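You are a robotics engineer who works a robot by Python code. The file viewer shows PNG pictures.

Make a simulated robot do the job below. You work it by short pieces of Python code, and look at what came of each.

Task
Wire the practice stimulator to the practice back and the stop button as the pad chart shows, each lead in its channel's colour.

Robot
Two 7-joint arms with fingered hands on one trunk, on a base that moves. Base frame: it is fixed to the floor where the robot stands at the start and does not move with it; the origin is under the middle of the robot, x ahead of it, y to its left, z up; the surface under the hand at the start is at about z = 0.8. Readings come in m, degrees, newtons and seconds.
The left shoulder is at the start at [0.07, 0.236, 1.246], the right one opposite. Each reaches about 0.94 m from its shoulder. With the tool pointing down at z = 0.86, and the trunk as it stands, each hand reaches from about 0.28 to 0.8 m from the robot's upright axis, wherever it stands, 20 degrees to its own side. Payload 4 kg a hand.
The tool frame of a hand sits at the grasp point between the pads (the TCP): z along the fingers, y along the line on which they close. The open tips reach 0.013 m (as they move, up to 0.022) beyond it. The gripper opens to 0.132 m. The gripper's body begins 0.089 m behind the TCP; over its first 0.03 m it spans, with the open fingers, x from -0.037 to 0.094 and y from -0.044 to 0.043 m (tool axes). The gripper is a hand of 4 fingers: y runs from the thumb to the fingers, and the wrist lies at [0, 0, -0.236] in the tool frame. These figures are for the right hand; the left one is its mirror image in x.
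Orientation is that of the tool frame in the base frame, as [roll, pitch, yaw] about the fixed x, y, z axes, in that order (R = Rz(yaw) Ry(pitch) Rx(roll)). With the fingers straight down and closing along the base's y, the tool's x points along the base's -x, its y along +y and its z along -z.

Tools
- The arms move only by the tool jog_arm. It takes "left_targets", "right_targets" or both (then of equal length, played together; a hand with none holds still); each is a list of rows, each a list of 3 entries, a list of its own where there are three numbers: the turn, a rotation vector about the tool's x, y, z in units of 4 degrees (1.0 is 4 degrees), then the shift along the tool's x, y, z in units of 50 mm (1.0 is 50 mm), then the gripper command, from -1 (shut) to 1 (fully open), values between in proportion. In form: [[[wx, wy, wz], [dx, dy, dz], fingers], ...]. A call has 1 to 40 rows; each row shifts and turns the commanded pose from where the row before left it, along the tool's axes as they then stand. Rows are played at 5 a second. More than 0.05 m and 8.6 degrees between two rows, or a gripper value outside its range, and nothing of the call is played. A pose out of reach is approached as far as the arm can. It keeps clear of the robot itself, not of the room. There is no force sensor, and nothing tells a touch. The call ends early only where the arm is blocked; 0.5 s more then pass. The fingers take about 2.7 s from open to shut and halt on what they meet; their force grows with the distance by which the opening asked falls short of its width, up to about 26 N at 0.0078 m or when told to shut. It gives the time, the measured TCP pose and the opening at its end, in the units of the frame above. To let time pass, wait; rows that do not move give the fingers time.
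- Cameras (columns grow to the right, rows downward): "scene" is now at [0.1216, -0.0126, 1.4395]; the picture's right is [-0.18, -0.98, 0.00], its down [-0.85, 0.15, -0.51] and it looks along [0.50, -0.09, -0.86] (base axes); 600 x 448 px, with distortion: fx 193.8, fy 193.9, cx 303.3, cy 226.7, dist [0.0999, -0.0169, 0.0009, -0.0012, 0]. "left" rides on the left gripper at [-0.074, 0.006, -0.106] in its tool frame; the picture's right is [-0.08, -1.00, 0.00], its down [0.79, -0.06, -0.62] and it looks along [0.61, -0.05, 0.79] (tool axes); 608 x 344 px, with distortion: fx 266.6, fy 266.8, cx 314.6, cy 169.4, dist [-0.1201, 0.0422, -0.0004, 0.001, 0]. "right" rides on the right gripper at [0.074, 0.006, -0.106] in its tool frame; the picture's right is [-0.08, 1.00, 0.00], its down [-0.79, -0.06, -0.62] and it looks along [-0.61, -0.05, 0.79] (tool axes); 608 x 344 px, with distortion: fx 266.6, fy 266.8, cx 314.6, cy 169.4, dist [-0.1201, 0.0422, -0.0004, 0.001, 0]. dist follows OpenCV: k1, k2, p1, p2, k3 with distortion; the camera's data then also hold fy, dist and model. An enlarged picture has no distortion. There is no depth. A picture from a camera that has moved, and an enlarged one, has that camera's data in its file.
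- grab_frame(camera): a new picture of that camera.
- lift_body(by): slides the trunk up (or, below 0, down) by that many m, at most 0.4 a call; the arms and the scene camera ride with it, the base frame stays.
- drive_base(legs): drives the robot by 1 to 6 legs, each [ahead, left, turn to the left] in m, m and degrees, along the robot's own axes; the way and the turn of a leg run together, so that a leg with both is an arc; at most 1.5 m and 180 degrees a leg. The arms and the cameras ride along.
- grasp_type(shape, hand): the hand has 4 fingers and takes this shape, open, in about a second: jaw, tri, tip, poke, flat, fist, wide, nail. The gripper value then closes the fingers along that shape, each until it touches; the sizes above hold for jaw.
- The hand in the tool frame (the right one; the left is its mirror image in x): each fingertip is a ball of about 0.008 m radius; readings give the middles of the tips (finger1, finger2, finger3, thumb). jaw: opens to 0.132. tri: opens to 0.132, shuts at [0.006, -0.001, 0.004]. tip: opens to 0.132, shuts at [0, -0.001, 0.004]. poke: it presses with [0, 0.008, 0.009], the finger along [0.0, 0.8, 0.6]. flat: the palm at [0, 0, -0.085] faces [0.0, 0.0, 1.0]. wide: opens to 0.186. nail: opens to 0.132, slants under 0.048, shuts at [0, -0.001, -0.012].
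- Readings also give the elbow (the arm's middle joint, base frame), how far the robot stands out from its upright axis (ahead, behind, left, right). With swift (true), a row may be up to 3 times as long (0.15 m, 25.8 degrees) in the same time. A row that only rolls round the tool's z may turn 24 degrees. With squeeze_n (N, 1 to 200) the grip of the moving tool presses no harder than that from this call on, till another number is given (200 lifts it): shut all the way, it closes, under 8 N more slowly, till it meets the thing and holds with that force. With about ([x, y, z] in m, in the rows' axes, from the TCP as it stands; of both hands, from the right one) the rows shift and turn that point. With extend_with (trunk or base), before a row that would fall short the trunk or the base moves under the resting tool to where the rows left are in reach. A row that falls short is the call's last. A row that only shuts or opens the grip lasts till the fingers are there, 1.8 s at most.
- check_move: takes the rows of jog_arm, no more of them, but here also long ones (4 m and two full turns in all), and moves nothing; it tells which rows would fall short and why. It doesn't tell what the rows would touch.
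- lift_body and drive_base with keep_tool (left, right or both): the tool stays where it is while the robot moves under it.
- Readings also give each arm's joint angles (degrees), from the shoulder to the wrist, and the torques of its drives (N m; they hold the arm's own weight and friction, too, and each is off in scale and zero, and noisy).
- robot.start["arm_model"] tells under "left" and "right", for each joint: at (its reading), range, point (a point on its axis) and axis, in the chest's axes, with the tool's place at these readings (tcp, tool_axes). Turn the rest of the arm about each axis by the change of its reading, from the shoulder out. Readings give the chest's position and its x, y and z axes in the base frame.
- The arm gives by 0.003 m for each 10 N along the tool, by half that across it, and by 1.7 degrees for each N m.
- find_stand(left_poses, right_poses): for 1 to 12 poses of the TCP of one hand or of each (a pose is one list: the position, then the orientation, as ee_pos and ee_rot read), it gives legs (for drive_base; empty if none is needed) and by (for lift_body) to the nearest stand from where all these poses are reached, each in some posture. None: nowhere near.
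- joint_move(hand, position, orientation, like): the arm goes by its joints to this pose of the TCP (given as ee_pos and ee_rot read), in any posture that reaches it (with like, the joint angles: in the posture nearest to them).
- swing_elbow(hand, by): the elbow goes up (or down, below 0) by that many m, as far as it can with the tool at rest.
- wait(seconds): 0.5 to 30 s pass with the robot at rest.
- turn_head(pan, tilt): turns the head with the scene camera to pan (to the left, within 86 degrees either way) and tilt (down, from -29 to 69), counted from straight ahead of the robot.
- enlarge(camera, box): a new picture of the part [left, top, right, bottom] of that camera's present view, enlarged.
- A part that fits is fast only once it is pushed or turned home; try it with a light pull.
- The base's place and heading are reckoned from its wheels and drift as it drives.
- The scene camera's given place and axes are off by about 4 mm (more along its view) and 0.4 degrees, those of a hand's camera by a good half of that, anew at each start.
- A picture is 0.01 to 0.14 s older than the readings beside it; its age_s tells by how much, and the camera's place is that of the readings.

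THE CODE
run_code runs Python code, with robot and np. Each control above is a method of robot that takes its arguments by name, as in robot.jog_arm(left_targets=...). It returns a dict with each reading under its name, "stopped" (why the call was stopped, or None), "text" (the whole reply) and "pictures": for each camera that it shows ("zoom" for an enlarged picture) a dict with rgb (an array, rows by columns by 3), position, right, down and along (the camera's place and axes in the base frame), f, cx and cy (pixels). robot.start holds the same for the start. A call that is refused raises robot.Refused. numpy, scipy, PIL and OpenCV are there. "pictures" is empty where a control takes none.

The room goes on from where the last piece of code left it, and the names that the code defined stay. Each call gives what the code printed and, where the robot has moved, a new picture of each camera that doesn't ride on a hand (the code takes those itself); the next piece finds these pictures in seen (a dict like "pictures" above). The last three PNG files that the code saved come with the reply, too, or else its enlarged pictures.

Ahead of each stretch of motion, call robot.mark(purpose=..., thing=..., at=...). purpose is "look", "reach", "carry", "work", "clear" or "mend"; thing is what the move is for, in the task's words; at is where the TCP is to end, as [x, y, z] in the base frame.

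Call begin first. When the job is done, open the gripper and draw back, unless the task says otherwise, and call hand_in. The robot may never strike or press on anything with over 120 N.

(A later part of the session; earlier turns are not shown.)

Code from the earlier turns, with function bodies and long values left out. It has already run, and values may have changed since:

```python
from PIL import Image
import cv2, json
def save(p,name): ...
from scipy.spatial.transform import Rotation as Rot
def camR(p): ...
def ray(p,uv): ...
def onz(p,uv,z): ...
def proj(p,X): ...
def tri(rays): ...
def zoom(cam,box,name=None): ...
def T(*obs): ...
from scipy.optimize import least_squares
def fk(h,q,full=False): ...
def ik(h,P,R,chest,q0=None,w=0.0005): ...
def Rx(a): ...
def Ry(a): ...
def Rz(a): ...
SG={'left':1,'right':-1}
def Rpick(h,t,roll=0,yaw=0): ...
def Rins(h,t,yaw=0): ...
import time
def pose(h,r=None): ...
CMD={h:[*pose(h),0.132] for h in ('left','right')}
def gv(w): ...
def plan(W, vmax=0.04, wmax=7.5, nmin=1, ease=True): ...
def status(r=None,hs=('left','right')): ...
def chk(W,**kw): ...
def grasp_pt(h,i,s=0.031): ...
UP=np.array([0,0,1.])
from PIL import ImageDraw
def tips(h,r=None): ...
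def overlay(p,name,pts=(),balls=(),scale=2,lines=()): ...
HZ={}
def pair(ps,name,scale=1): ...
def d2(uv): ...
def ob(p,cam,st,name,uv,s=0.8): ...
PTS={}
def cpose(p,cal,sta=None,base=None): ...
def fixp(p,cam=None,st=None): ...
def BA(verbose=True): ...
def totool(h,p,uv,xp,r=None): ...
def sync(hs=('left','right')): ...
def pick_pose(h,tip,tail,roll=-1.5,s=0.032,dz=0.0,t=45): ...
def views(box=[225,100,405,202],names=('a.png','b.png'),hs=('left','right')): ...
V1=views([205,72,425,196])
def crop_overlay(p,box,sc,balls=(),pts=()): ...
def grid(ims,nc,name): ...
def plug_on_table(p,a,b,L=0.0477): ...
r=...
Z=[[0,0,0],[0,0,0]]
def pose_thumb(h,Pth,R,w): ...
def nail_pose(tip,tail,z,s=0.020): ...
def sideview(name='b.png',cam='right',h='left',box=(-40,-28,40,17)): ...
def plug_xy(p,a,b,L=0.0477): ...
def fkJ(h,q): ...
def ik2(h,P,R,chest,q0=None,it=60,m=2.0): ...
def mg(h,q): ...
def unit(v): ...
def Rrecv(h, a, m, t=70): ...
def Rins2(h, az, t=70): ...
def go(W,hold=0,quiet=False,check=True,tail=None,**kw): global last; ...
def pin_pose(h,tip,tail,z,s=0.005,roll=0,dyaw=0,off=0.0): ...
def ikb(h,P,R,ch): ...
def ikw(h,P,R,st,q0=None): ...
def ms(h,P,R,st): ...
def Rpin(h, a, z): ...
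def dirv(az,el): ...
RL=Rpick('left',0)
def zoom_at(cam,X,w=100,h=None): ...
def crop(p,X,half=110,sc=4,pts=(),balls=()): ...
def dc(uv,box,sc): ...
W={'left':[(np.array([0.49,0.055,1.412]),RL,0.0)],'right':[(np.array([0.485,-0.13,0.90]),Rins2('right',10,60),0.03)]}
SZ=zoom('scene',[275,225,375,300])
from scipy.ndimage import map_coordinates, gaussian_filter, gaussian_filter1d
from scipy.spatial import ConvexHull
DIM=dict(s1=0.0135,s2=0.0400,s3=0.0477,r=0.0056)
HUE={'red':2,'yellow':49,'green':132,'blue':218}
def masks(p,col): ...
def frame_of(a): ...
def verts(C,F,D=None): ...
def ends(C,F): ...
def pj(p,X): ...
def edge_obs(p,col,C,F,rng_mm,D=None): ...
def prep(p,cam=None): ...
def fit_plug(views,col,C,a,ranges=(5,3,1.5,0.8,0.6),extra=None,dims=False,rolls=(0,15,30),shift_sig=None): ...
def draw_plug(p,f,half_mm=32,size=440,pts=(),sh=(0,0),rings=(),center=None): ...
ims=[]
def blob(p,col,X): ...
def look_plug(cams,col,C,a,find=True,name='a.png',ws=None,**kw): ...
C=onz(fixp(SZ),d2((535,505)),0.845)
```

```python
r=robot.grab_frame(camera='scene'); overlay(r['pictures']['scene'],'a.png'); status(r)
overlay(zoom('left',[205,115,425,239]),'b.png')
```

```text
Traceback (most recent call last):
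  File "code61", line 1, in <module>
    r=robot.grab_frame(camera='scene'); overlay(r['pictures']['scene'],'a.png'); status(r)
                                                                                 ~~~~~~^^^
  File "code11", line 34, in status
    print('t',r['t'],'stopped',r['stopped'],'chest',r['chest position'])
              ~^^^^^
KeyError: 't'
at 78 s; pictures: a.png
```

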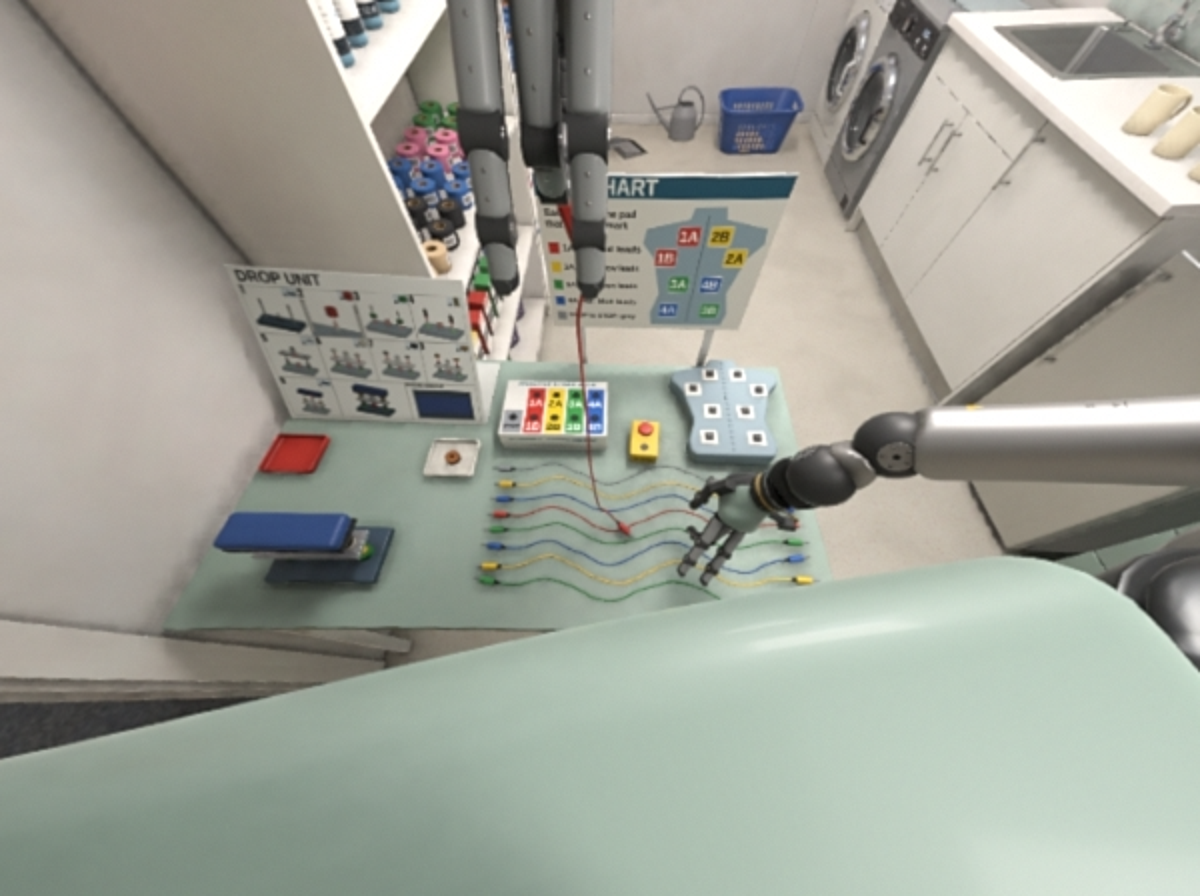

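```python
overlay(zoom('left',[235,90,395,200]),'a.png')
overlay(zoom('scene',[235,65,335,140]),'b.png')
```

```text
at 78 s; pictures: a.png, b.png
```

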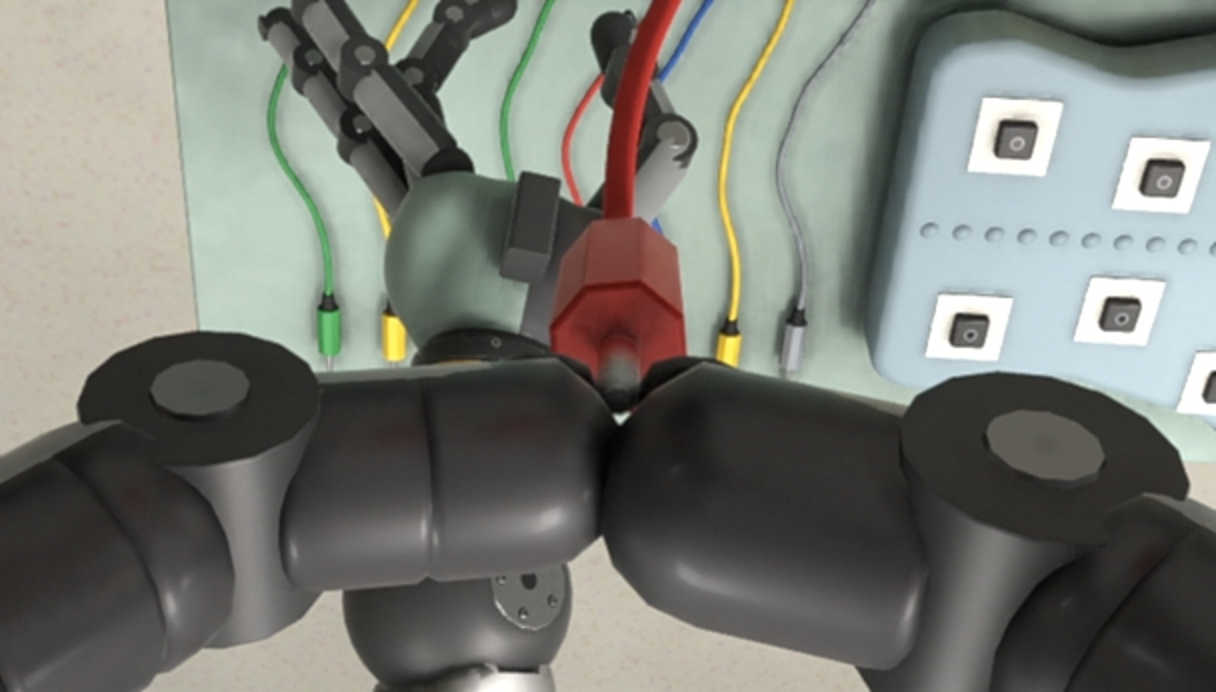

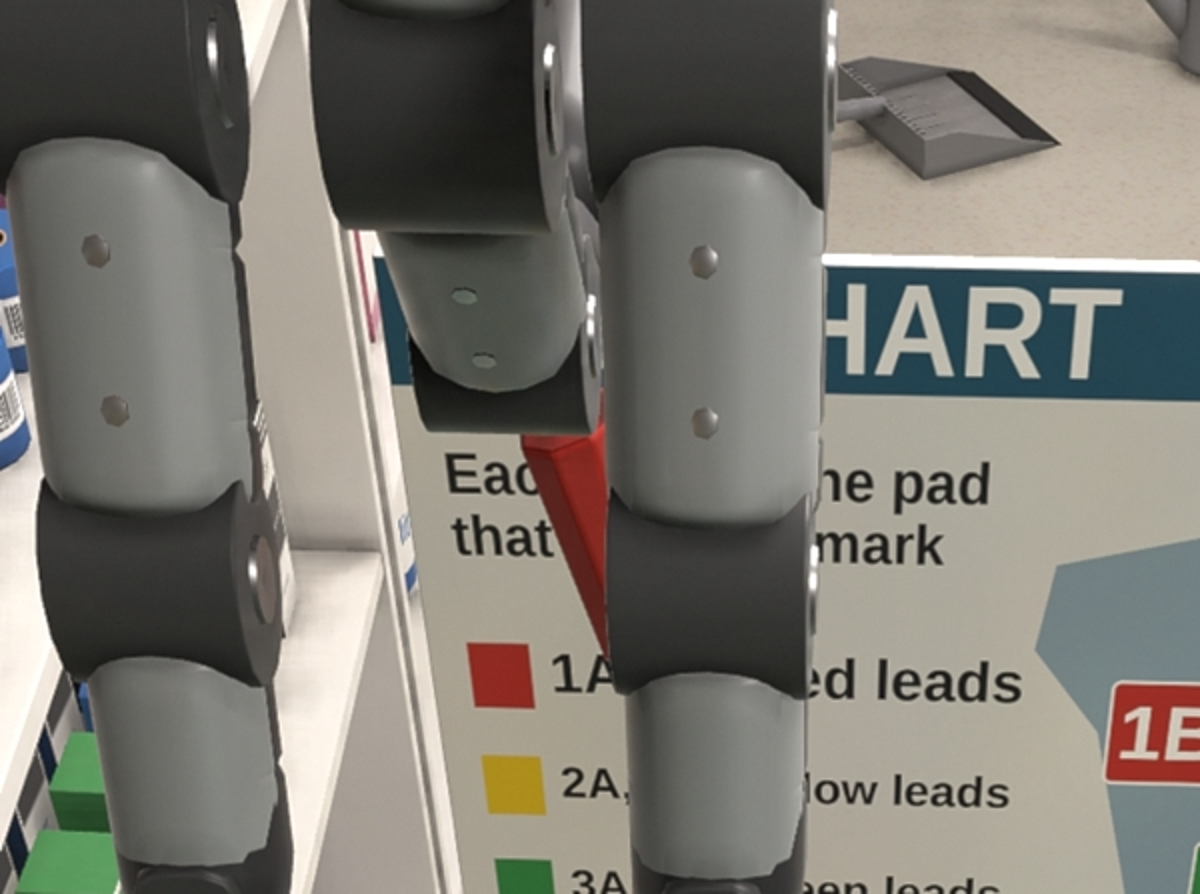

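```python
A0=zoom('left',[270,110,370,166])
last=robot.wait(seconds=1.0); status(hs=['left'])
A1=zoom('left',[270,110,370,166])
grid([Image.fromarray(A0['rgb']),Image.fromarray(A1['rgb']),Image.fromarray(np.clip(np.abs(A0['rgb'].astype(int)-A1['rgb'])*4,0,255).astype(np.uint8))],2,'a.png')
```

```text
t 78.6 stopped None chest [0.1053, -0.0013, 1.351]
left [0.4909 0.053  1.4122] err mm [ 0.9 -2.   0.2] deg [ 0.   0.  -0.1] w 0.0 q [160.0, 2.3, -112.5, 90.2, -72.8, 69.7, -18.4]
    tips [[-23.0, 82.2, 1.9], [0.1, 6.3, -10.6], [23.8, 81.3, 1.7], [0.0, -8.8, -12.7]] tq [10.79, 6.03, 2.8, -6.86, -0.12, 0.0, -0.12]
at 79 s; pictures: scene, a.png
```

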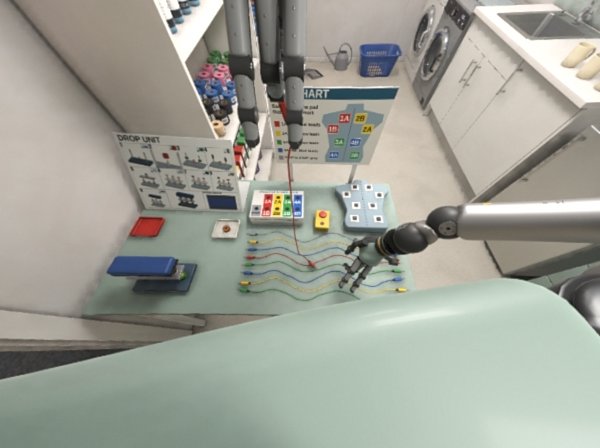

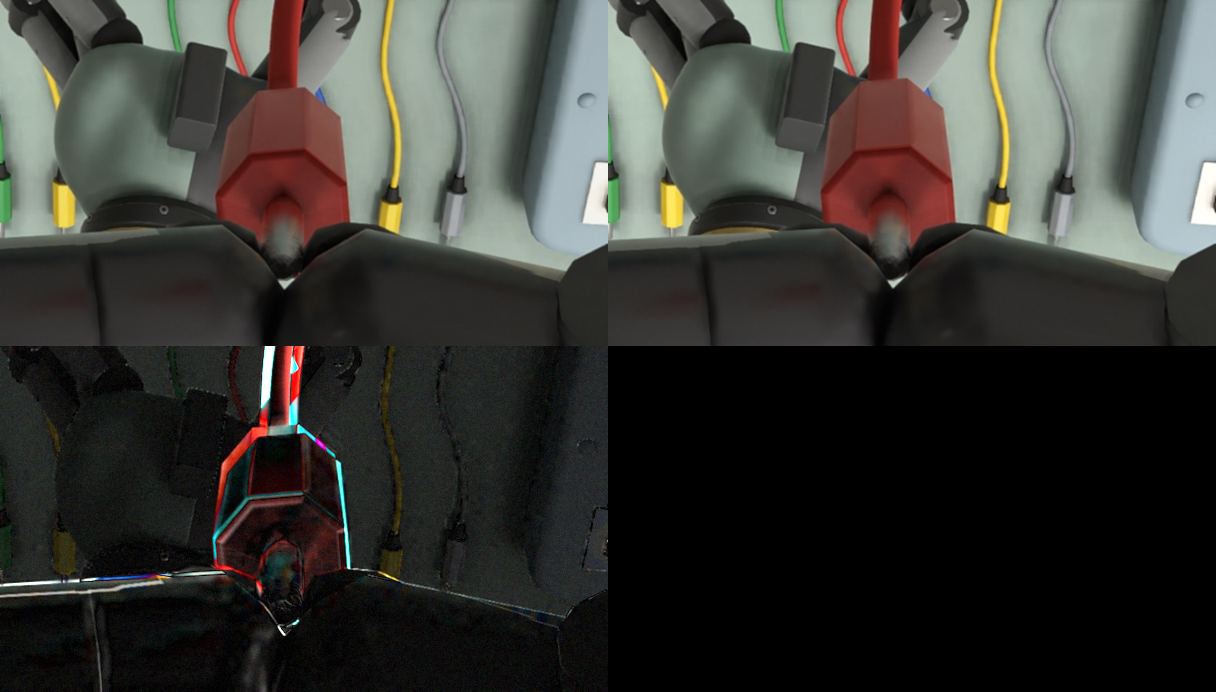

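```python
sync()
W={'left':[(np.array([0.495,0.04,1.462]),RL,0.0)],'right':[(np.array([0.488,-0.04,0.872]),Rins2('right',10,60),0.03)]}
robot.mark(purpose='reach',thing='red lead',at=W['right'][0][0].tolist())
go(W,vmax=0.014,wmax=5)
ims=[]
for k in range(4):
    ims.append(Image.fromarray(zoom('right',[230,60,430,173])['rgb'])); time.sleep(0.25)
grid(ims,2,'a.png')
SZ=zoom('scene',[265,225,365,300]); overlay(SZ,'c.png',scale=1)
```

```text
t 81.3 stopped None chest [0.1054, -0.0016, 1.3507]
left [0.4961 0.0399 1.4616] err mm [ 1.1 -0.1 -0.4] deg [ 0.1 -0.3 -0. ] w 0.0 q [169.4, -6.7, -124.7, 80.2, -67.9, 84.3, -25.1]
    tips [[-23.0, 82.2, 1.9], [0.1, 6.3, -10.6], [23.8, 81.3, 1.7], [0.0, -8.8, -12.7]] tq [9.26, 7.77, 0.72, -6.61, -0.12, -0.06, -0.08]
right [ 0.4876 -0.0378  0.8743] err mm [-0.4  2.2  2.3] deg [-0.2  0.1  0. ] w 0.0305 q [74.2, 58.2, -119.7, 126.9, -24.9, -24.2, -21.5]
    tips [[23.4, 102.1, -11.6], [-0.2, 21.6, 4.6], [-22.5, 102.9, -11.9], [0.6, -24.2, 3.9]] tq [12.81, 1.22, 4.17, 2.94, 1.04, 0.41, 0.15]
at 83 s; pictures: scene, a.png, c.png
```

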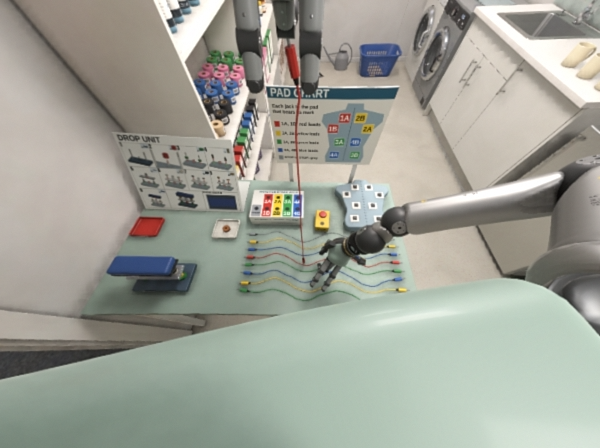

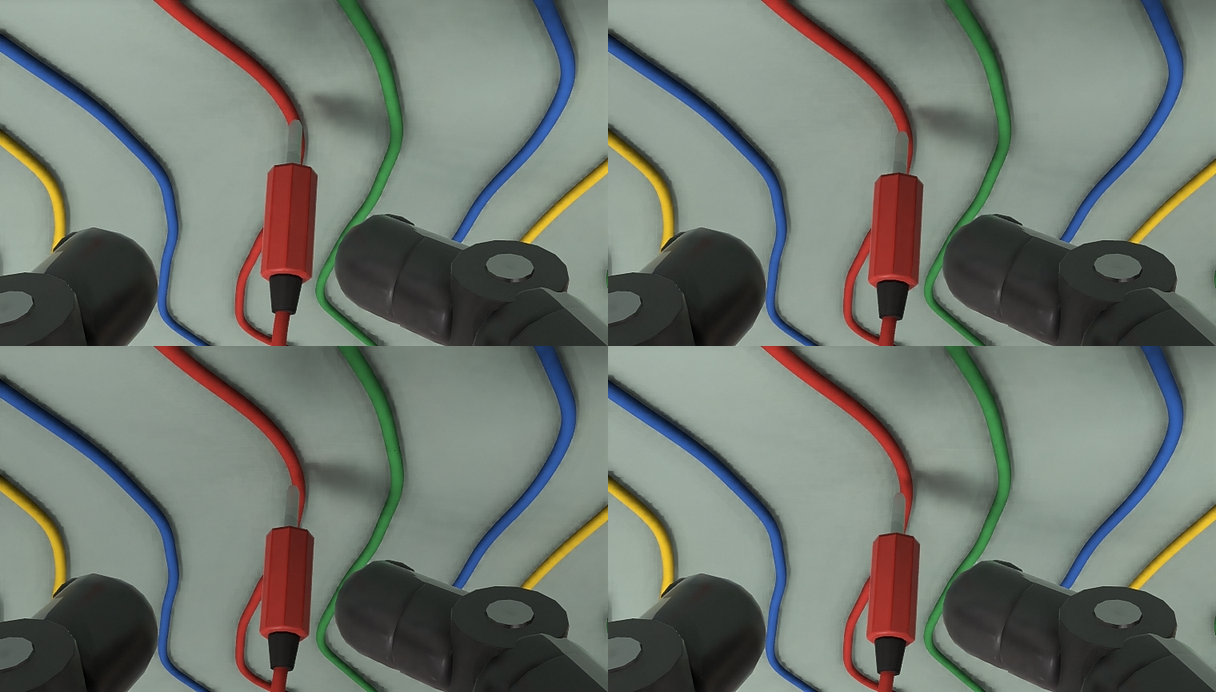

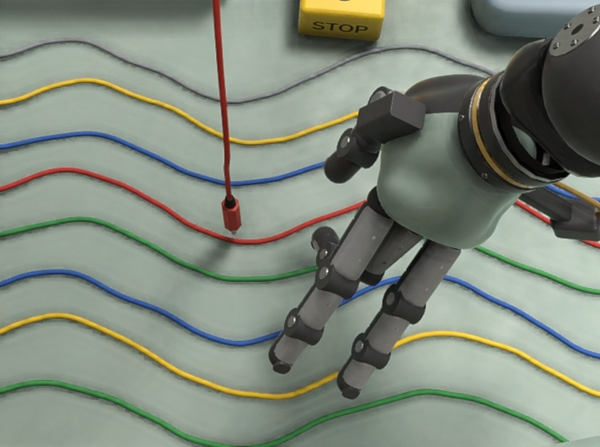

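```python
C=onz(fixp(SZ),(231.5,216),0.835); print(C)
f=look_plug(['right','scene'],'red',C,-UP)
f=look_plug(['right','scene'],'red',f['C'],f['a'],name='b.png')
```

```text
[0.4928 0.0242 0.835 ]
C [0.4944 0.0283 0.8338] a [-0.124 -0.067 -0.99 ] tip [0.4911 0.0265 0.8073] inl [85, 38] [90, 46] rms [0.37, 0.76] shift [[0.0, -0.0], [0.2, -2.4]]
C [0.4943 0.0279 0.834 ] a [-0.125 -0.066 -0.99 ] tip [0.491  0.0262 0.8075] inl [89, 41] [91, 46] rms [0.33, 0.66] shift [[0.0, -0.0], [-0.2, -2.2]]
at 84 s; pictures: a.png, b.png
```

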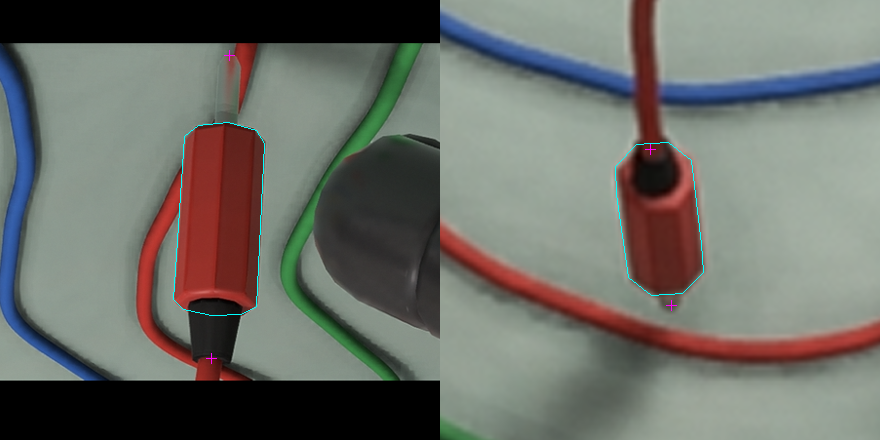

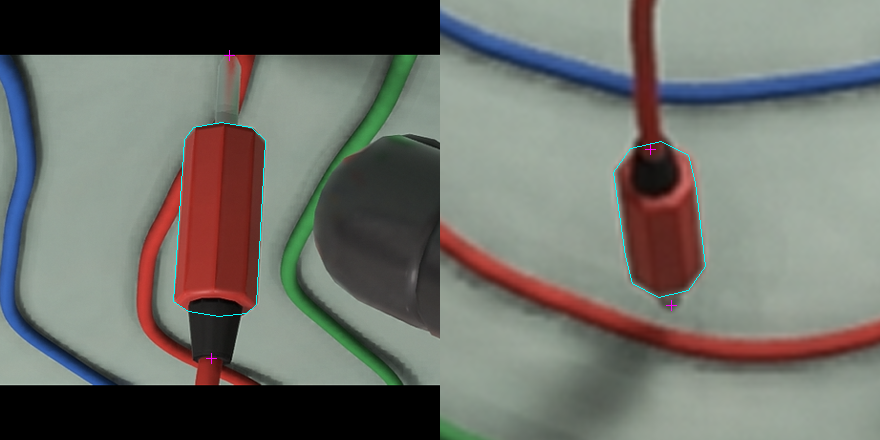

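```python
PINCH=np.array([0,-0.0005,0.0043])
def recv_pose(f,mdir,t=60,s=0.031,snap=True,h='right'):
    a=f['a']; m=unit(np.array(mdir,float)-a*np.dot(mdir,a))
    if snap:
        F=f['F']; ang=np.degrees(np.arctan2(m@F[:,1],m@F[:,0])); an=np.radians(np.round(ang/45)*45); m2=np.cos(an)*F[:,0]+np.sin(an)*F[:,1]; print('flat offset',round((ang+22.5)%45-22.5,1))
        m=unit(m+m2) if snap==0.5 else m2
    R=Rrecv(h,a,m,t); G=f['tip']-a*s
    return G-R@PINCH,R,m
sync(); P,R,m=recv_pose(f,dirv(80,0),snap=0.5); print(P,m)
robot.mark(purpose='reach',thing='red lead',at=P.tolist())
go({'right':[(P-m*0.022,R,0.024),(P,R,0.024)]},vmax=0.010,wmax=4)
def rel(f,h='right'):
    P,R=pose(h); G=P+R@PINCH; a=f['a']; v=R[:,1]; m=unit(np.cross(a,v)); v2=np.cross(m,a); d=G-f['tip']
    out=dict(s=-d@a*1000,dm=d@m*1000,dv=d@v2*1000,t=np.degrees(np.arcsin(a@R[:,2])),yaw=np.degrees(np.arcsin(a@v))); print({k:round(float(x),1) for k,x in out.items()}); return out
f=look_plug(['right','scene'],'red',f['C'],f['a'],find=False,name=None); rel(f)
grid([draw_plug(p,f,sh=s,pts=tips('right')[[1,3]],half_mm=40,size=600) for p,s in zip(f['views'],f['sh'])],2,'a.png')
```

```text
flat offset -20.1
[0.4942 0.0266 0.8422] [ 0.3315  0.9377 -0.1045]
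t 85.9 stopped None chest [0.1062, 0.0003, 1.3521]
right [0.4952 0.025  0.8416] err mm [ 1.  -1.6 -0.6] deg [0.5 0.3 0.2] w 0.0239 q [71.5, 41.5, -115.6, 117.1, -32.7, -26.7, 1.6]
    tips [[22.9, 98.0, -8.5], [0.3, 18.8, 5.0], [-23.0, 100.7, -9.7], [-0.2, -20.9, 2.9]] tq [14.98, -0.39, 4.98, 2.5, 0.91, 0.21, 0.3]
C [0.4958 0.0333 0.8349] a [-0.103  0.022 -0.994] tip [0.493  0.0339 0.8083] inl [71, 5] [92, 6] rms [0.75, 0.61] shift [[0.0, -0.0], [-0.3, -2.2]]
{'s': 29.6, 'dm': -6.2, 'dv': -2.1, 't': 64.9, 'yaw': 0.1}
at 86 s; pictures: scene, a.png
```

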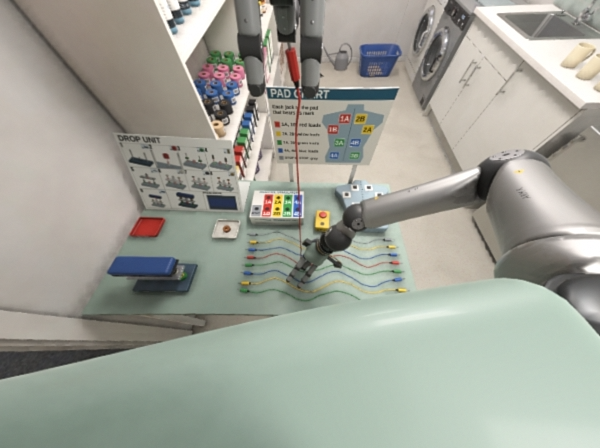

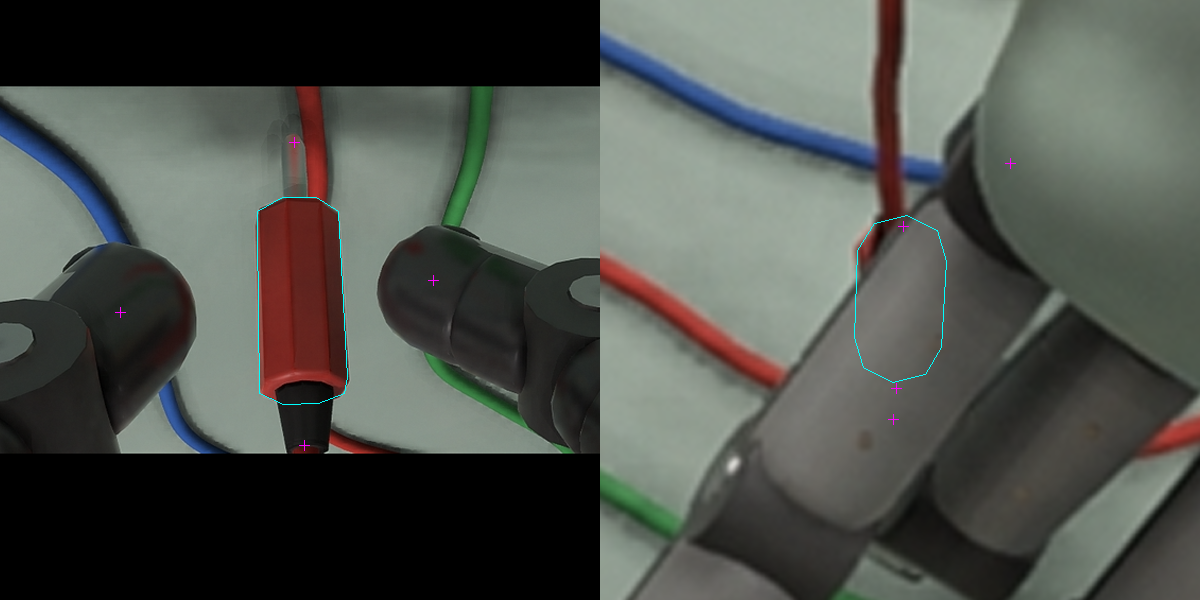

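```python
for k in range(2):
    f=look_plug(['right'],'red',f['C'],f['a'],find=False,name=None,ranges=(3,1.5,0.8,0.5,0.4,0.4),rolls=(0,11,22,33)); rel(f)
im=draw_plug(f['views'][0],f,pts=tips('right')[[1,3]],half_mm=30,size=600)
LZ=prep(zoom_at('left',f['C'],100))
grid([im,draw_plug(LZ,f,pts=tips('right')[[1,3]],half_mm=70,size=600)],2,'a.png')
overlay(zoom('scene',[265,215,365,290]),'c.png',scale=1)
```

```text
C [0.4961 0.0342 0.8343] a [-0.108 -0.012 -0.994] tip [0.4932 0.0339 0.8077] inl [64] [72] rms [0.69] shift [[0.0, 0.0]]
{'s': 29.9, 'dm': -7.4, 'dv': -2.0, 't': 62.9, 'yaw': -0.3}
C [0.4946 0.0302 0.8368] a [-0.064  0.122 -0.99 ] tip [0.4929 0.0335 0.8104] inl [60] [91] rms [1.03] shift [[0.0, -0.0]]
{'s': 28.1, 'dm': -2.8, 'dv': -2.3, 't': 71.0, 'yaw': -0.1}
at 86 s; pictures: a.png, c.png
```

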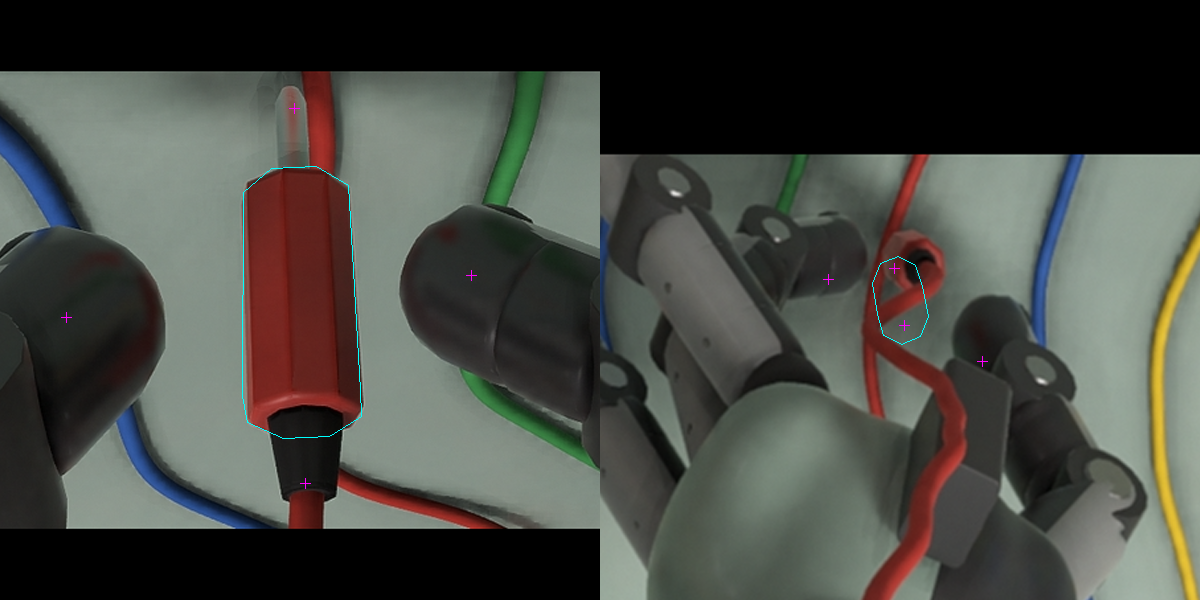

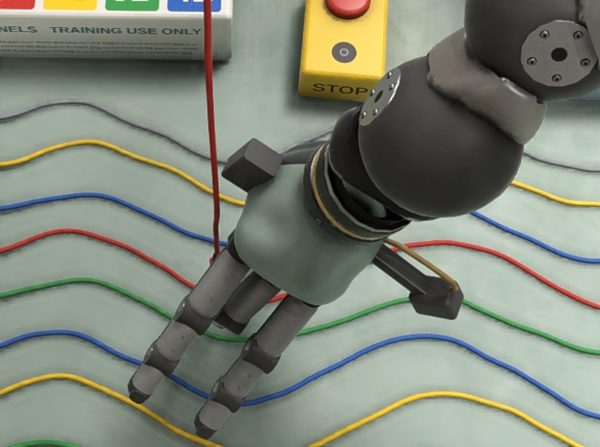

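```python
Pc,Rc=CMD['right'][0].copy(),CMD['right'][1].copy(); G=Pc+Rc@PINCH
v=Rc[:,1]; 
def turn(axis,deg): return Rot.from_rotvec(unit(axis)*np.radians(deg)).as_matrix()
Rn=turn(np.cross(UP,-v),7)@turn(np.cross(UP,-m),4)@Rc
print(-Rc[:,2],-Rn[:,2])
sync(['right'])
go({'right':[(G-Rn@PINCH,Rn,0.024)]},wmax=3,hold=3)
def topview(f,half=45,size=600):
    LZ=prep(zoom_at('left',f['C'],100)); return LZ,draw_plug(LZ,None,pts=tips('right')[[1,3]],half_mm=half,size=size,center=f['C'])
f=look_plug(['right'],'red',np.array([0.4943,0.028,0.834]),unit([-0.125,-0.066,-0.99]),find=True,name=None); rel(f)
LZ,im2=topview(f)
grid([draw_plug(f['views'][0],f,pts=tips('right')[[1,3]],half_mm=30,size=600),im2],2,'a.png')
```

```text
[-0.0579 -0.4114  0.9096] [ 0.0213 -0.5068  0.8618]
t 87.4 stopped None chest [0.1048, -0.0012, 1.3519]
right [0.4943 0.0252 0.8422] err mm [-0.2 -1.   0.2] deg [-0.5 -0.4 -0.2] w 0.0239 q [70.8, 44.9, -116.1, 115.5, -27.2, -18.4, -1.7]
    tips [[22.9, 98.0, -8.5], [0.3, 18.8, 5.0], [-23.0, 100.7, -9.7], [-0.2, -20.9, 2.9]] tq [14.74, 0.71, 4.65, 2.47, 1.15, 0.45, 0.2]
C [0.4958 0.0344 0.8351] a [-0.098  0.026 -0.995] tip [0.4932 0.0351 0.8085] inl [86] [99] rms [0.97] shift [[0.0, -0.0]]
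{'s': 30.1, 'dm': -7.2, 'dv': -1.0, 't': 61.1, 'yaw': -6.1}
at 87 s; pictures: scene, a.png
```

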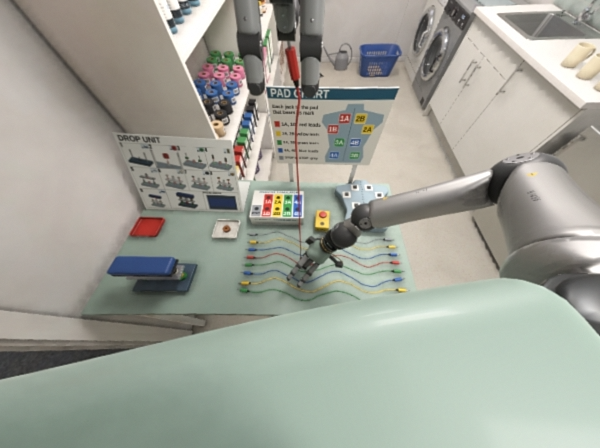

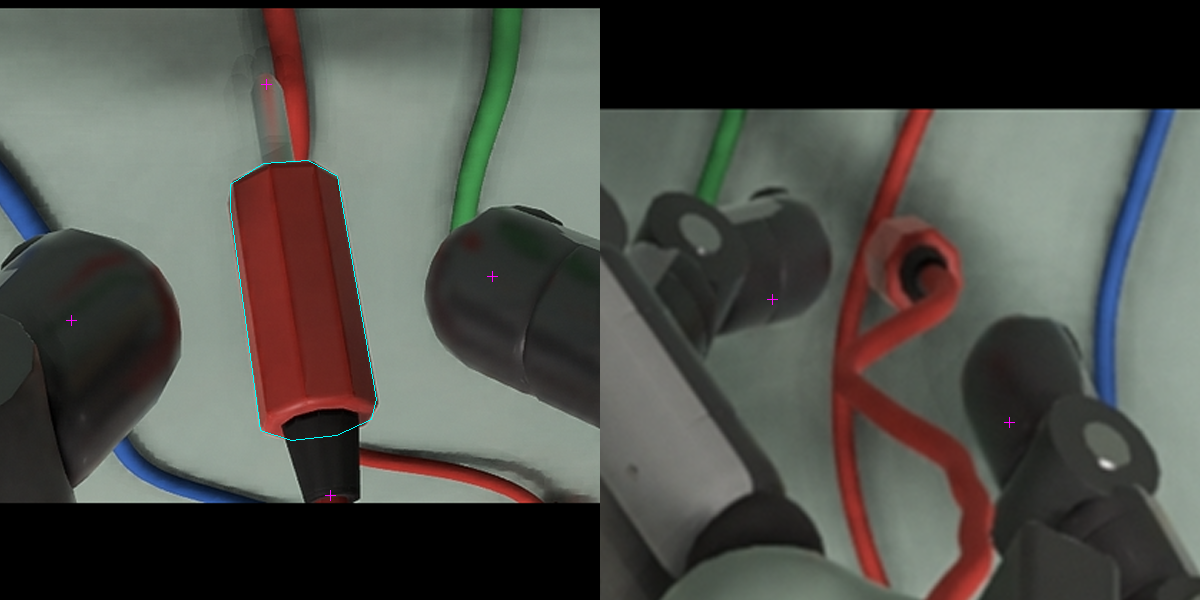

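```python
sync(['right']); Pc,Rc=pose('right'); a=f['a']; v=Rc[:,1]; m=unit(np.cross(a,v)); print(m)
go({'right':[(Pc+m*0.0085+np.cross(m,a)*0.001-a*0.0008,Rc,0.024)]},vmax=0.004)
f=look_plug(['right'],'red',f['C'],f['a'],find=True,name=None); rel(f)
LZ,im2=topview(f)
grid([draw_plug(f['views'][0],f,pts=tips('right')[[1,3]],half_mm=30,size=600),im2],2,'a.png')
```

```text
[ 0.3387  0.9408 -0.0087]
t 88.3 stopped None chest [0.1048, -0.0011, 1.3519]
right [0.4956 0.0338 0.8432] err mm [-0.7  0.3  0.2] deg [0. 0. 0.] w 0.0239 q [70.9, 43.6, -115.6, 114.8, -27.8, -18.4, -0.7]
    tips [[22.9, 98.0, -8.5], [0.3, 18.8, 5.0], [-23.0, 100.7, -9.7], [-0.2, -20.9, 2.9]] tq [15.29, 0.16, 4.85, 2.05, 1.04, 0.45, 0.24]
C [0.4968 0.0298 0.8373] a [-0.065  0.138 -0.988] tip [0.495  0.0334 0.8109] inl [64] [97] rms [1.05] shift [[0.0, -0.0]]
{'s': 27.9, 'dm': 5.5, 'dv': 3.0, 't': 67.8, 'yaw': -5.6}
at 88 s; pictures: scene, a.png
```

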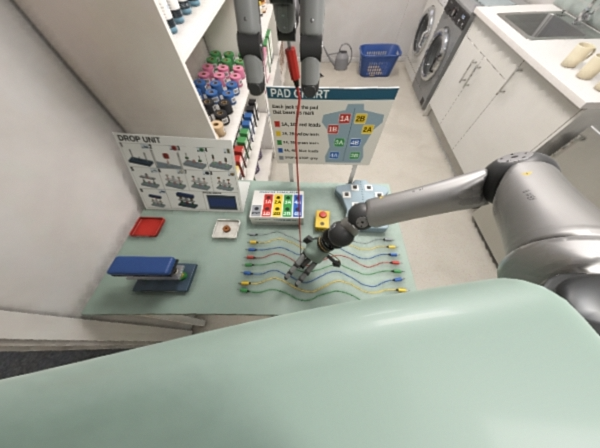

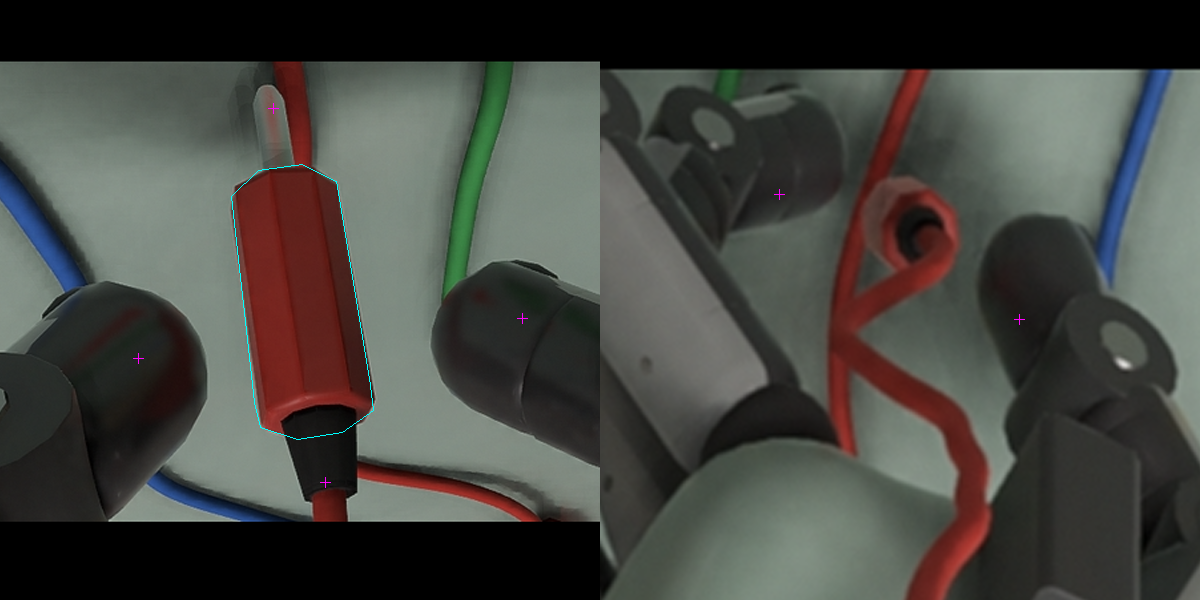

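```python
last=robot.jog_arm(right_targets=[Z+[-1]],squeeze_n=12); CMD['right'][2]=0; status()
RZ=prep(zoom('right',[240,85,385,195])); LZ,im2=topview(f)
grid([draw_plug(RZ,None,pts=tips('right')[[1,3]],half_mm=30,size=600,center=f['C']),im2],2,'a.png')
```

```text
t 90.0 stopped None chest [0.1047, -0.0012, 1.3519]
left [0.4958 0.0397 1.4612] err mm [-0.3 -0.2 -0.4] deg [-0.  -0.2 -0.1] w 0.0 q [169.1, -6.4, -124.1, 80.6, -68.2, 83.7, -24.8]
    tips [[-23.0, 82.2, 1.9], [0.1, 6.3, -10.6], [23.8, 81.3, 1.7], [0.0, -8.8, -12.7]] tq [9.27, 8.22, 0.56, -7.33, -0.08, 0.02, -0.11]
right [0.4958 0.0339 0.8434] err mm [-0.5  0.4  0.4] deg [0. 0. 0.] w 0.0089 q [70.9, 43.6, -115.6, 114.8, -27.8, -18.4, -0.7]
    tips [[23.2, 91.3, -1.6], [0.0, 10.4, 4.8], [-23.1, 91.8, -2.5], [-0.5, -14.7, 3.0]] tq [14.98, 0.06, 4.63, 2.33, 1.1, 0.45, 0.19]
at 90 s; pictures: scene, a.png
```

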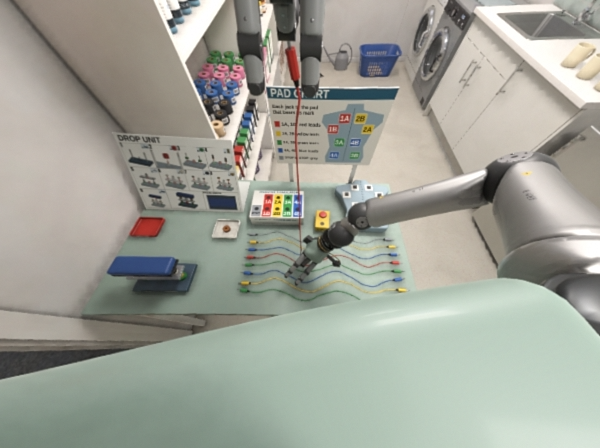

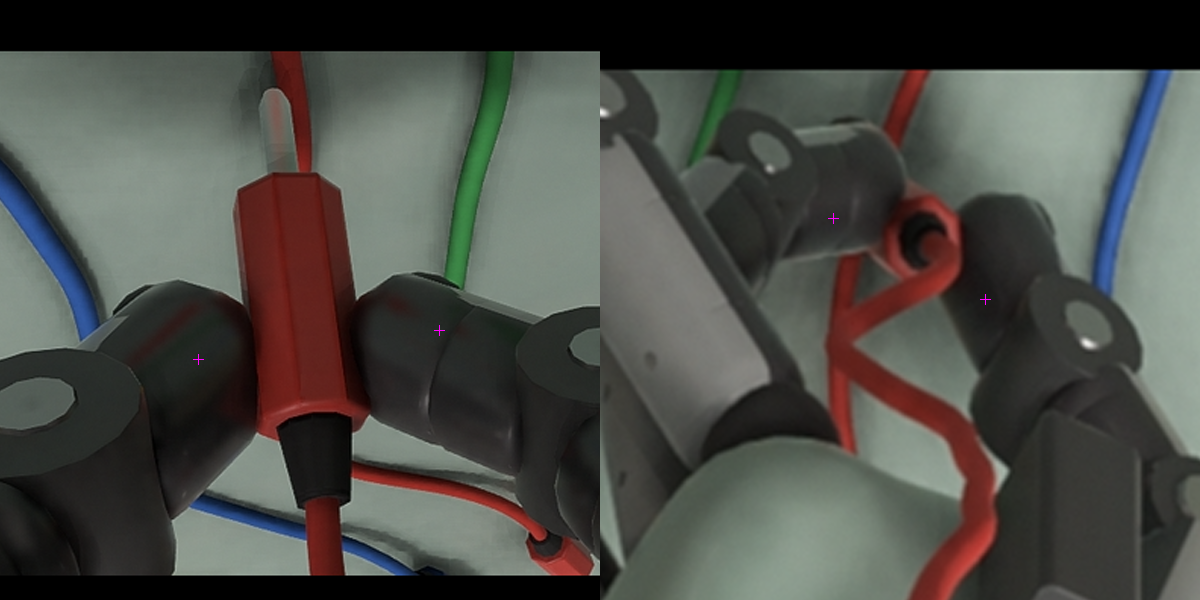

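```python
def masks(p,col):
    key='_m'+col
    if key in p: return p[key]
    rgb=gaussian_filter(p['rgb'].astype(np.float32),(0.6,0.6,0))/255; hsv=cv2.cvtColor(rgb,cv2.COLOR_RGB2HSV); H,S,V=hsv[...,0],hsv[...,1],hsv[...,2]
    if col=='grey':
        b=(rgb[...,2]>=rgb[...,1]*0.985)&(S<0.2)&(V>0.27)&(V<0.85)
    else:
        dh=np.abs((H-HUE[col]+180)%360-180); b=(dh<{'green':26}.get(col,20))&(S>{'green':0.40,'blue':0.45}.get(col,0.42))&(V>0.15)
    dark=(~b)&((V<0.24)|((V<0.42)&(S<0.3)&(rgb[...,1]<rgb[...,0]*1.06+0.008)))
    p[key]=(rgb,b.astype(np.float32),dark.astype(np.float32)); return p[key]
MID=(DIM['s1']+DIM['s2'])/2
def ringL(r,s,n,ph=0): th=np.radians(ph+360/n*np.arange(n)); return np.stack([r*np.cos(th),r*np.sin(th),np.full(n,MID-s)],1)
RB=DIM['r']/np.cos(np.radians(22.5))
BODY=np.vstack([ringL(RB,DIM['s1'],8,22.5),ringL(RB,DIM['s2'],8,22.5)])
TAIL=np.vstack([ringL(0.0038,DIM['s2'],24),ringL(0.0028,DIM['s3'],24)])
PIN=np.vstack([ringL(0.0008,0,24),ringL(0.0019,0.0022,24),ringL(0.0019,DIM['s1'],24)])
CABLE=np.vstack([ringL(0.0021,DIM['s3'],12),ringL(0.0021,DIM['s3']+0.006,12)])
def inhull(uv,q,mar): 
    eq=ConvexHull(uv).equations; return (q@eq[:,:2].T+eq[:,2]).max(1)<mar
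def samples(p,C,F):
    W=lambda L:C+L@F.T; cam=(p['position']-C)@F; ppm=p['f']/((C-p['position'])@p['_R'][:,2])/1000
    U={k:pj(p,W(L)) for k,L in (('b',BODY),('t',TAIL),('p',PIN),('c',CABLE))}; out=[]
    def add(L,uv,i,j,kind,cen,step,mg_mm):
        e=uv[j]-uv[i]; Ln=np.linalg.norm(e)
        if Ln<1e-6: return
        n=np.array([e[1],-e[0]])/Ln; n=n if n@(uv[i]-cen)>=0 else -n
        kk=Ln/max(1.5,step*ppm); k=int(kk+np.random.RandomState(i*31+j).rand()); mgn=min(0.3,mg_mm*ppm/Ln)
        for w in mgn+(1-2*mgn)*(np.arange(k)+0.5)/max(k,1): out.append(((1-w)*L[i]+w*L[j],n,kind))
    for k,L,step,m_ in (('b',BODY,0.6,0.7),('t',TAIL,0.45,0.0),('p',PIN,0.5,0.0)):
        if k=='p' and ppm<3: continue
        h=ConvexHull(U[k]).vertices
        for i,j in zip(h,np.roll(h,-1)):
            if k=='t' and i<24 and j<24: continue
            if k=='p' and i>=48 and j>=48: continue
            add(L,U[k],i,j,k,U[k].mean(0),step if np.linalg.norm(L[i]-L[j])>0.003 else 0.25,m_ if k=='b' else (0.6 if np.linalg.norm(L[i]-L[j])>0.003 else 0))
    if ppm>4:
        th=np.radians(45*np.arange(8)); nf=np.stack([np.cos(th),np.sin(th)],1); vis=(nf@cam[:2]-DIM['r'])/np.linalg.norm(cam[:2])>0.25
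        for i in range(8):
            if vis[i] and vis[(i+1)%8]: add(BODY,U['b'],i,i+8,'i',U['b'].mean(0),1.2,1.0)
    X=np.array([o[0] for o in out]); N=np.array([o[1] for o in out]); K=np.array([o[2] for o in out]); q=pj(p,W(X)); mar=max(0.45*ppm,1.2); keep=np.ones(len(X),bool)
    keep&=~((K=='b')&(inhull(U['t'],q,mar)|inhull(U['p'],q,mar)))
    keep&=~(((K=='t')|(K=='p'))&inhull(U['b'],q,mar)); keep&=~((K=='t')&inhull(U['c'],q,mar*0.5))
    return X[keep],N[keep],K[keep],q[keep],ppm
def edge_obs(p,col,C,F,rng_mm,fine):
    rgb,b,dark=masks(p,col); X,N,K,q,ppm=samples(p,C,F); rng=max(rng_mm*ppm,2.0); t=np.arange(-rng-4,rng+4.01,0.25); Hh,Ww=b.shape
    pts=q[:,None,:]+t[None,:,None]*N[:,None,:]; co=[pts[...,1],pts[...,0]]
    inside=(pts.min((1,2))>=0)&(pts[...,0].max(1)<=Ww-1)&(pts[...,1].max(1)<=Hh-1)
    B=map_coordinates(b,co,order=1)>0.5; Dk=map_coordinates(dark,co,order=1)>0.5
    G=np.sqrt(sum(gaussian_filter1d(map_coordinates(rgb[...,c],co,order=1),2,order=1,axis=1)**2 for c in range(3)))
    out=[]; c0=len(t)//2
    for k in np.where(inside)[0]:
        kind=K[k]; g=G[k]
        if kind in 'bt':
            pb=B[k] if kind=='b' else Dk[k]
            idx=[m for m in np.where(pb[:-1]&~pb[1:])[0] if abs(t[m])<=rng and pb[m-6:m].all() and not pb[m+1:m+10].any()]
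            if not idx: continue
            m=min(idx,key=lambda m:abs(t[m]))
            if kind=='b' and Dk[k][m+7:m+16].mean()>0.4: continue
            lo=max(m-6,0); hi=m+8; w=1
        else:
            if not fine: continue
            if kind=='i' and not B[k][c0-12:c0+12].all(): continue
            ww=g*np.exp(-0.5*(t/rng)**2)*(np.abs(t)<=rng); m=int(ww.argmax())
            if g[m]<0.0035 or not (g[m]>=g[m-2] and g[m]>=g[m+2]): continue
            lo=m-4; hi=m+5; w=0.5
        gg=g[lo:hi]**4; out.append((X[k],N[k],q[k]+(t[lo:hi]*gg).sum()/gg.sum()*N[k],w,kind))
    return out
def fit_plug(views,col,C,a,ranges=(5,3,1.5,0.8,0.6,0.45),extra=None,rolls=(0,15,30),shift_sig=None):
    best=None
    for p in views: masks(p,col)
    for r0 in rolls:
        Cc=np.array(C,float); F=frame_of(a)@Rz(r0); sh=np.zeros((len(views),2))
        for rg in ranges:
            vs=[dict(p,cx=p['cx']+s[0],cy=p['cy']+s[1]) for p,s in zip(views,sh)]
            O=[edge_obs(p,col,Cc,F,rg,rg<1) for p in vs]
            A=[[np.array([o[k] for o in ob_]) for k in range(5)] if ob_ else None for ob_ in O]
            def un(x): return Cc+x[:3],F@Rot.from_rotvec(x[3:6]*30).as_matrix()
            def res(x,split=False):
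                c,f=un(x); r=[]
                for k,(p,aa) in enumerate(zip(views,A)):
                    if aa is None: r.append(np.zeros(0)); continue
                    X,n,q,w,_=aa; r.append(((pj(p,c+X@f.T)+sh[k]+x[6+2*k:8+2*k]*1000-q)*n).sum(1)/(0.4+rg*0.4)*(1 if split else w))
                if split: return r
                r.append(x[:6]/0.01)
                for k,p in enumerate(views):
                    sg=(shift_sig[k] if shift_sig else 0)*p['f']/np.linalg.norm(c-p['position'])+1e-3; r.append((sh[k]+x[6+2*k:8+2*k]*1000)/sg*2)
                if extra: r.append(np.ravel(extra(c,f))*2)
                return np.concatenate(r)
            s=least_squares(res,np.zeros(6+2*len(views)),loss='soft_l1',x_scale=0.001,max_nfev=20); rr=res(s.x,True); Cc,F=un(s.x); sh=sh+s.x[6:].reshape(-1,2)*1000
        score=sum(np.exp(-r**2/2).sum() for r in rr)
        if best is None or score>best['score']: best=dict(C=Cc,F=F,score=score,inl=[int((np.abs(r)<1.5).sum()) for r in rr],n=[''.join(f'{k}{int((aa[4]==k).sum())}' for k in 'btpi') if aa else '' for aa in A],rms=[round(float(np.sqrt(np.mean(r**2))*0.58),2) if len(r) else None for r in rr],sh=sh)
    best['tip'],best['tail']=ends(best['C'],best['F']); best['a']=best['F'][:,2]; return best
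def draw_plug(p,f,half_mm=32,size=440,pts=(),sh=(0,0),rings=(),center=None):
    Cn=f['C'] if center is None else center
    ppm=p['f']/((Cn-p['position'])@p['_R'][:,2])/1000; c=pj(p,Cn)[0]+sh; hw=half_mm*ppm; sc=size/(2*hw)
    M=np.array([[sc,0,-(c[0]-hw)*sc],[0,sc,-(c[1]-hw)*sc]]); im=Image.fromarray(cv2.warpAffine(p['rgb'],M,(size,size),flags=cv2.INTER_CUBIC)); d=ImageDraw.Draw(im)
    S=lambda X:(pj(p,X)+sh)@M[:,:2].T+M[:,2]
    if f is not None:
        for L in (BODY,TAIL,PIN):
            uv=S(f['C']+L@f['F'].T); h=ConvexHull(uv).vertices; d.line([tuple(uv[i]) for i in list(h)+[h[0]]],fill=(0,255,255))
    for X in pts:
        u,v=S(X)[0]; d.line([u-5,v,u+5,v],fill=(255,0,255)); d.line([u,v-5,u,v+5],fill=(255,0,255))
    for X in rings:
        th=np.linspace(0,2*np.pi,40); d.line([tuple(x) for x in S(X+0.0026*np.stack([np.cos(th),np.sin(th),0*th],1))],fill=(255,255,0))
    return im
C0=np.array([0.4958,0.034,0.835]); ims=[]
for a0 in ([-0.1,0.0,-1],[-0.1,0.15,-1],[-0.1,-0.15,-1]):
    t0=time.time(); f=look_plug(['right'],'red',C0,unit(a0),find=False,name=None); rel(f); ims.append(draw_plug(f['views'][0],f,half_mm=28,size=400)); print(time.time()-t0)
grid(ims,3,'a.png')
```

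```text
C [0.4984 0.0342 0.8354] a [-0.149 -0.043 -0.988] tip [0.4944 0.033  0.8089] inl [133] ['b43t33p52i36'] rms [0.83] shift [[0.0, 0.0]]
{'s': 30.6, 'dm': 0.5, 'dv': 3.2, 't': 56.7, 'yaw': -4.6}
3.7032887935638428
C [0.4984 0.0342 0.8353] a [-0.15  -0.045 -0.988] tip [0.4944 0.033  0.8089] inl [127] ['b45t33p51i33'] rms [0.97] shift [[0.0, 0.0]]
{'s': 30.7, 'dm': 0.5, 'dv': 3.2, 't': 56.6, 'yaw': -4.6}
2.6272566318511963
C [0.4984 0.0342 0.8354] a [-0.15  -0.043 -0.988] tip [0.4944 0.033  0.8089] inl [131] ['b44t33p49i34'] rms [0.81] shift [[0.0, 0.0]]
{'s': 30.7, 'dm': 0.5, 'dv': 3.2, 't': 56.7, 'yaw': -4.6}
2.8434019088745117
at 90 s; pictures: a.png
```

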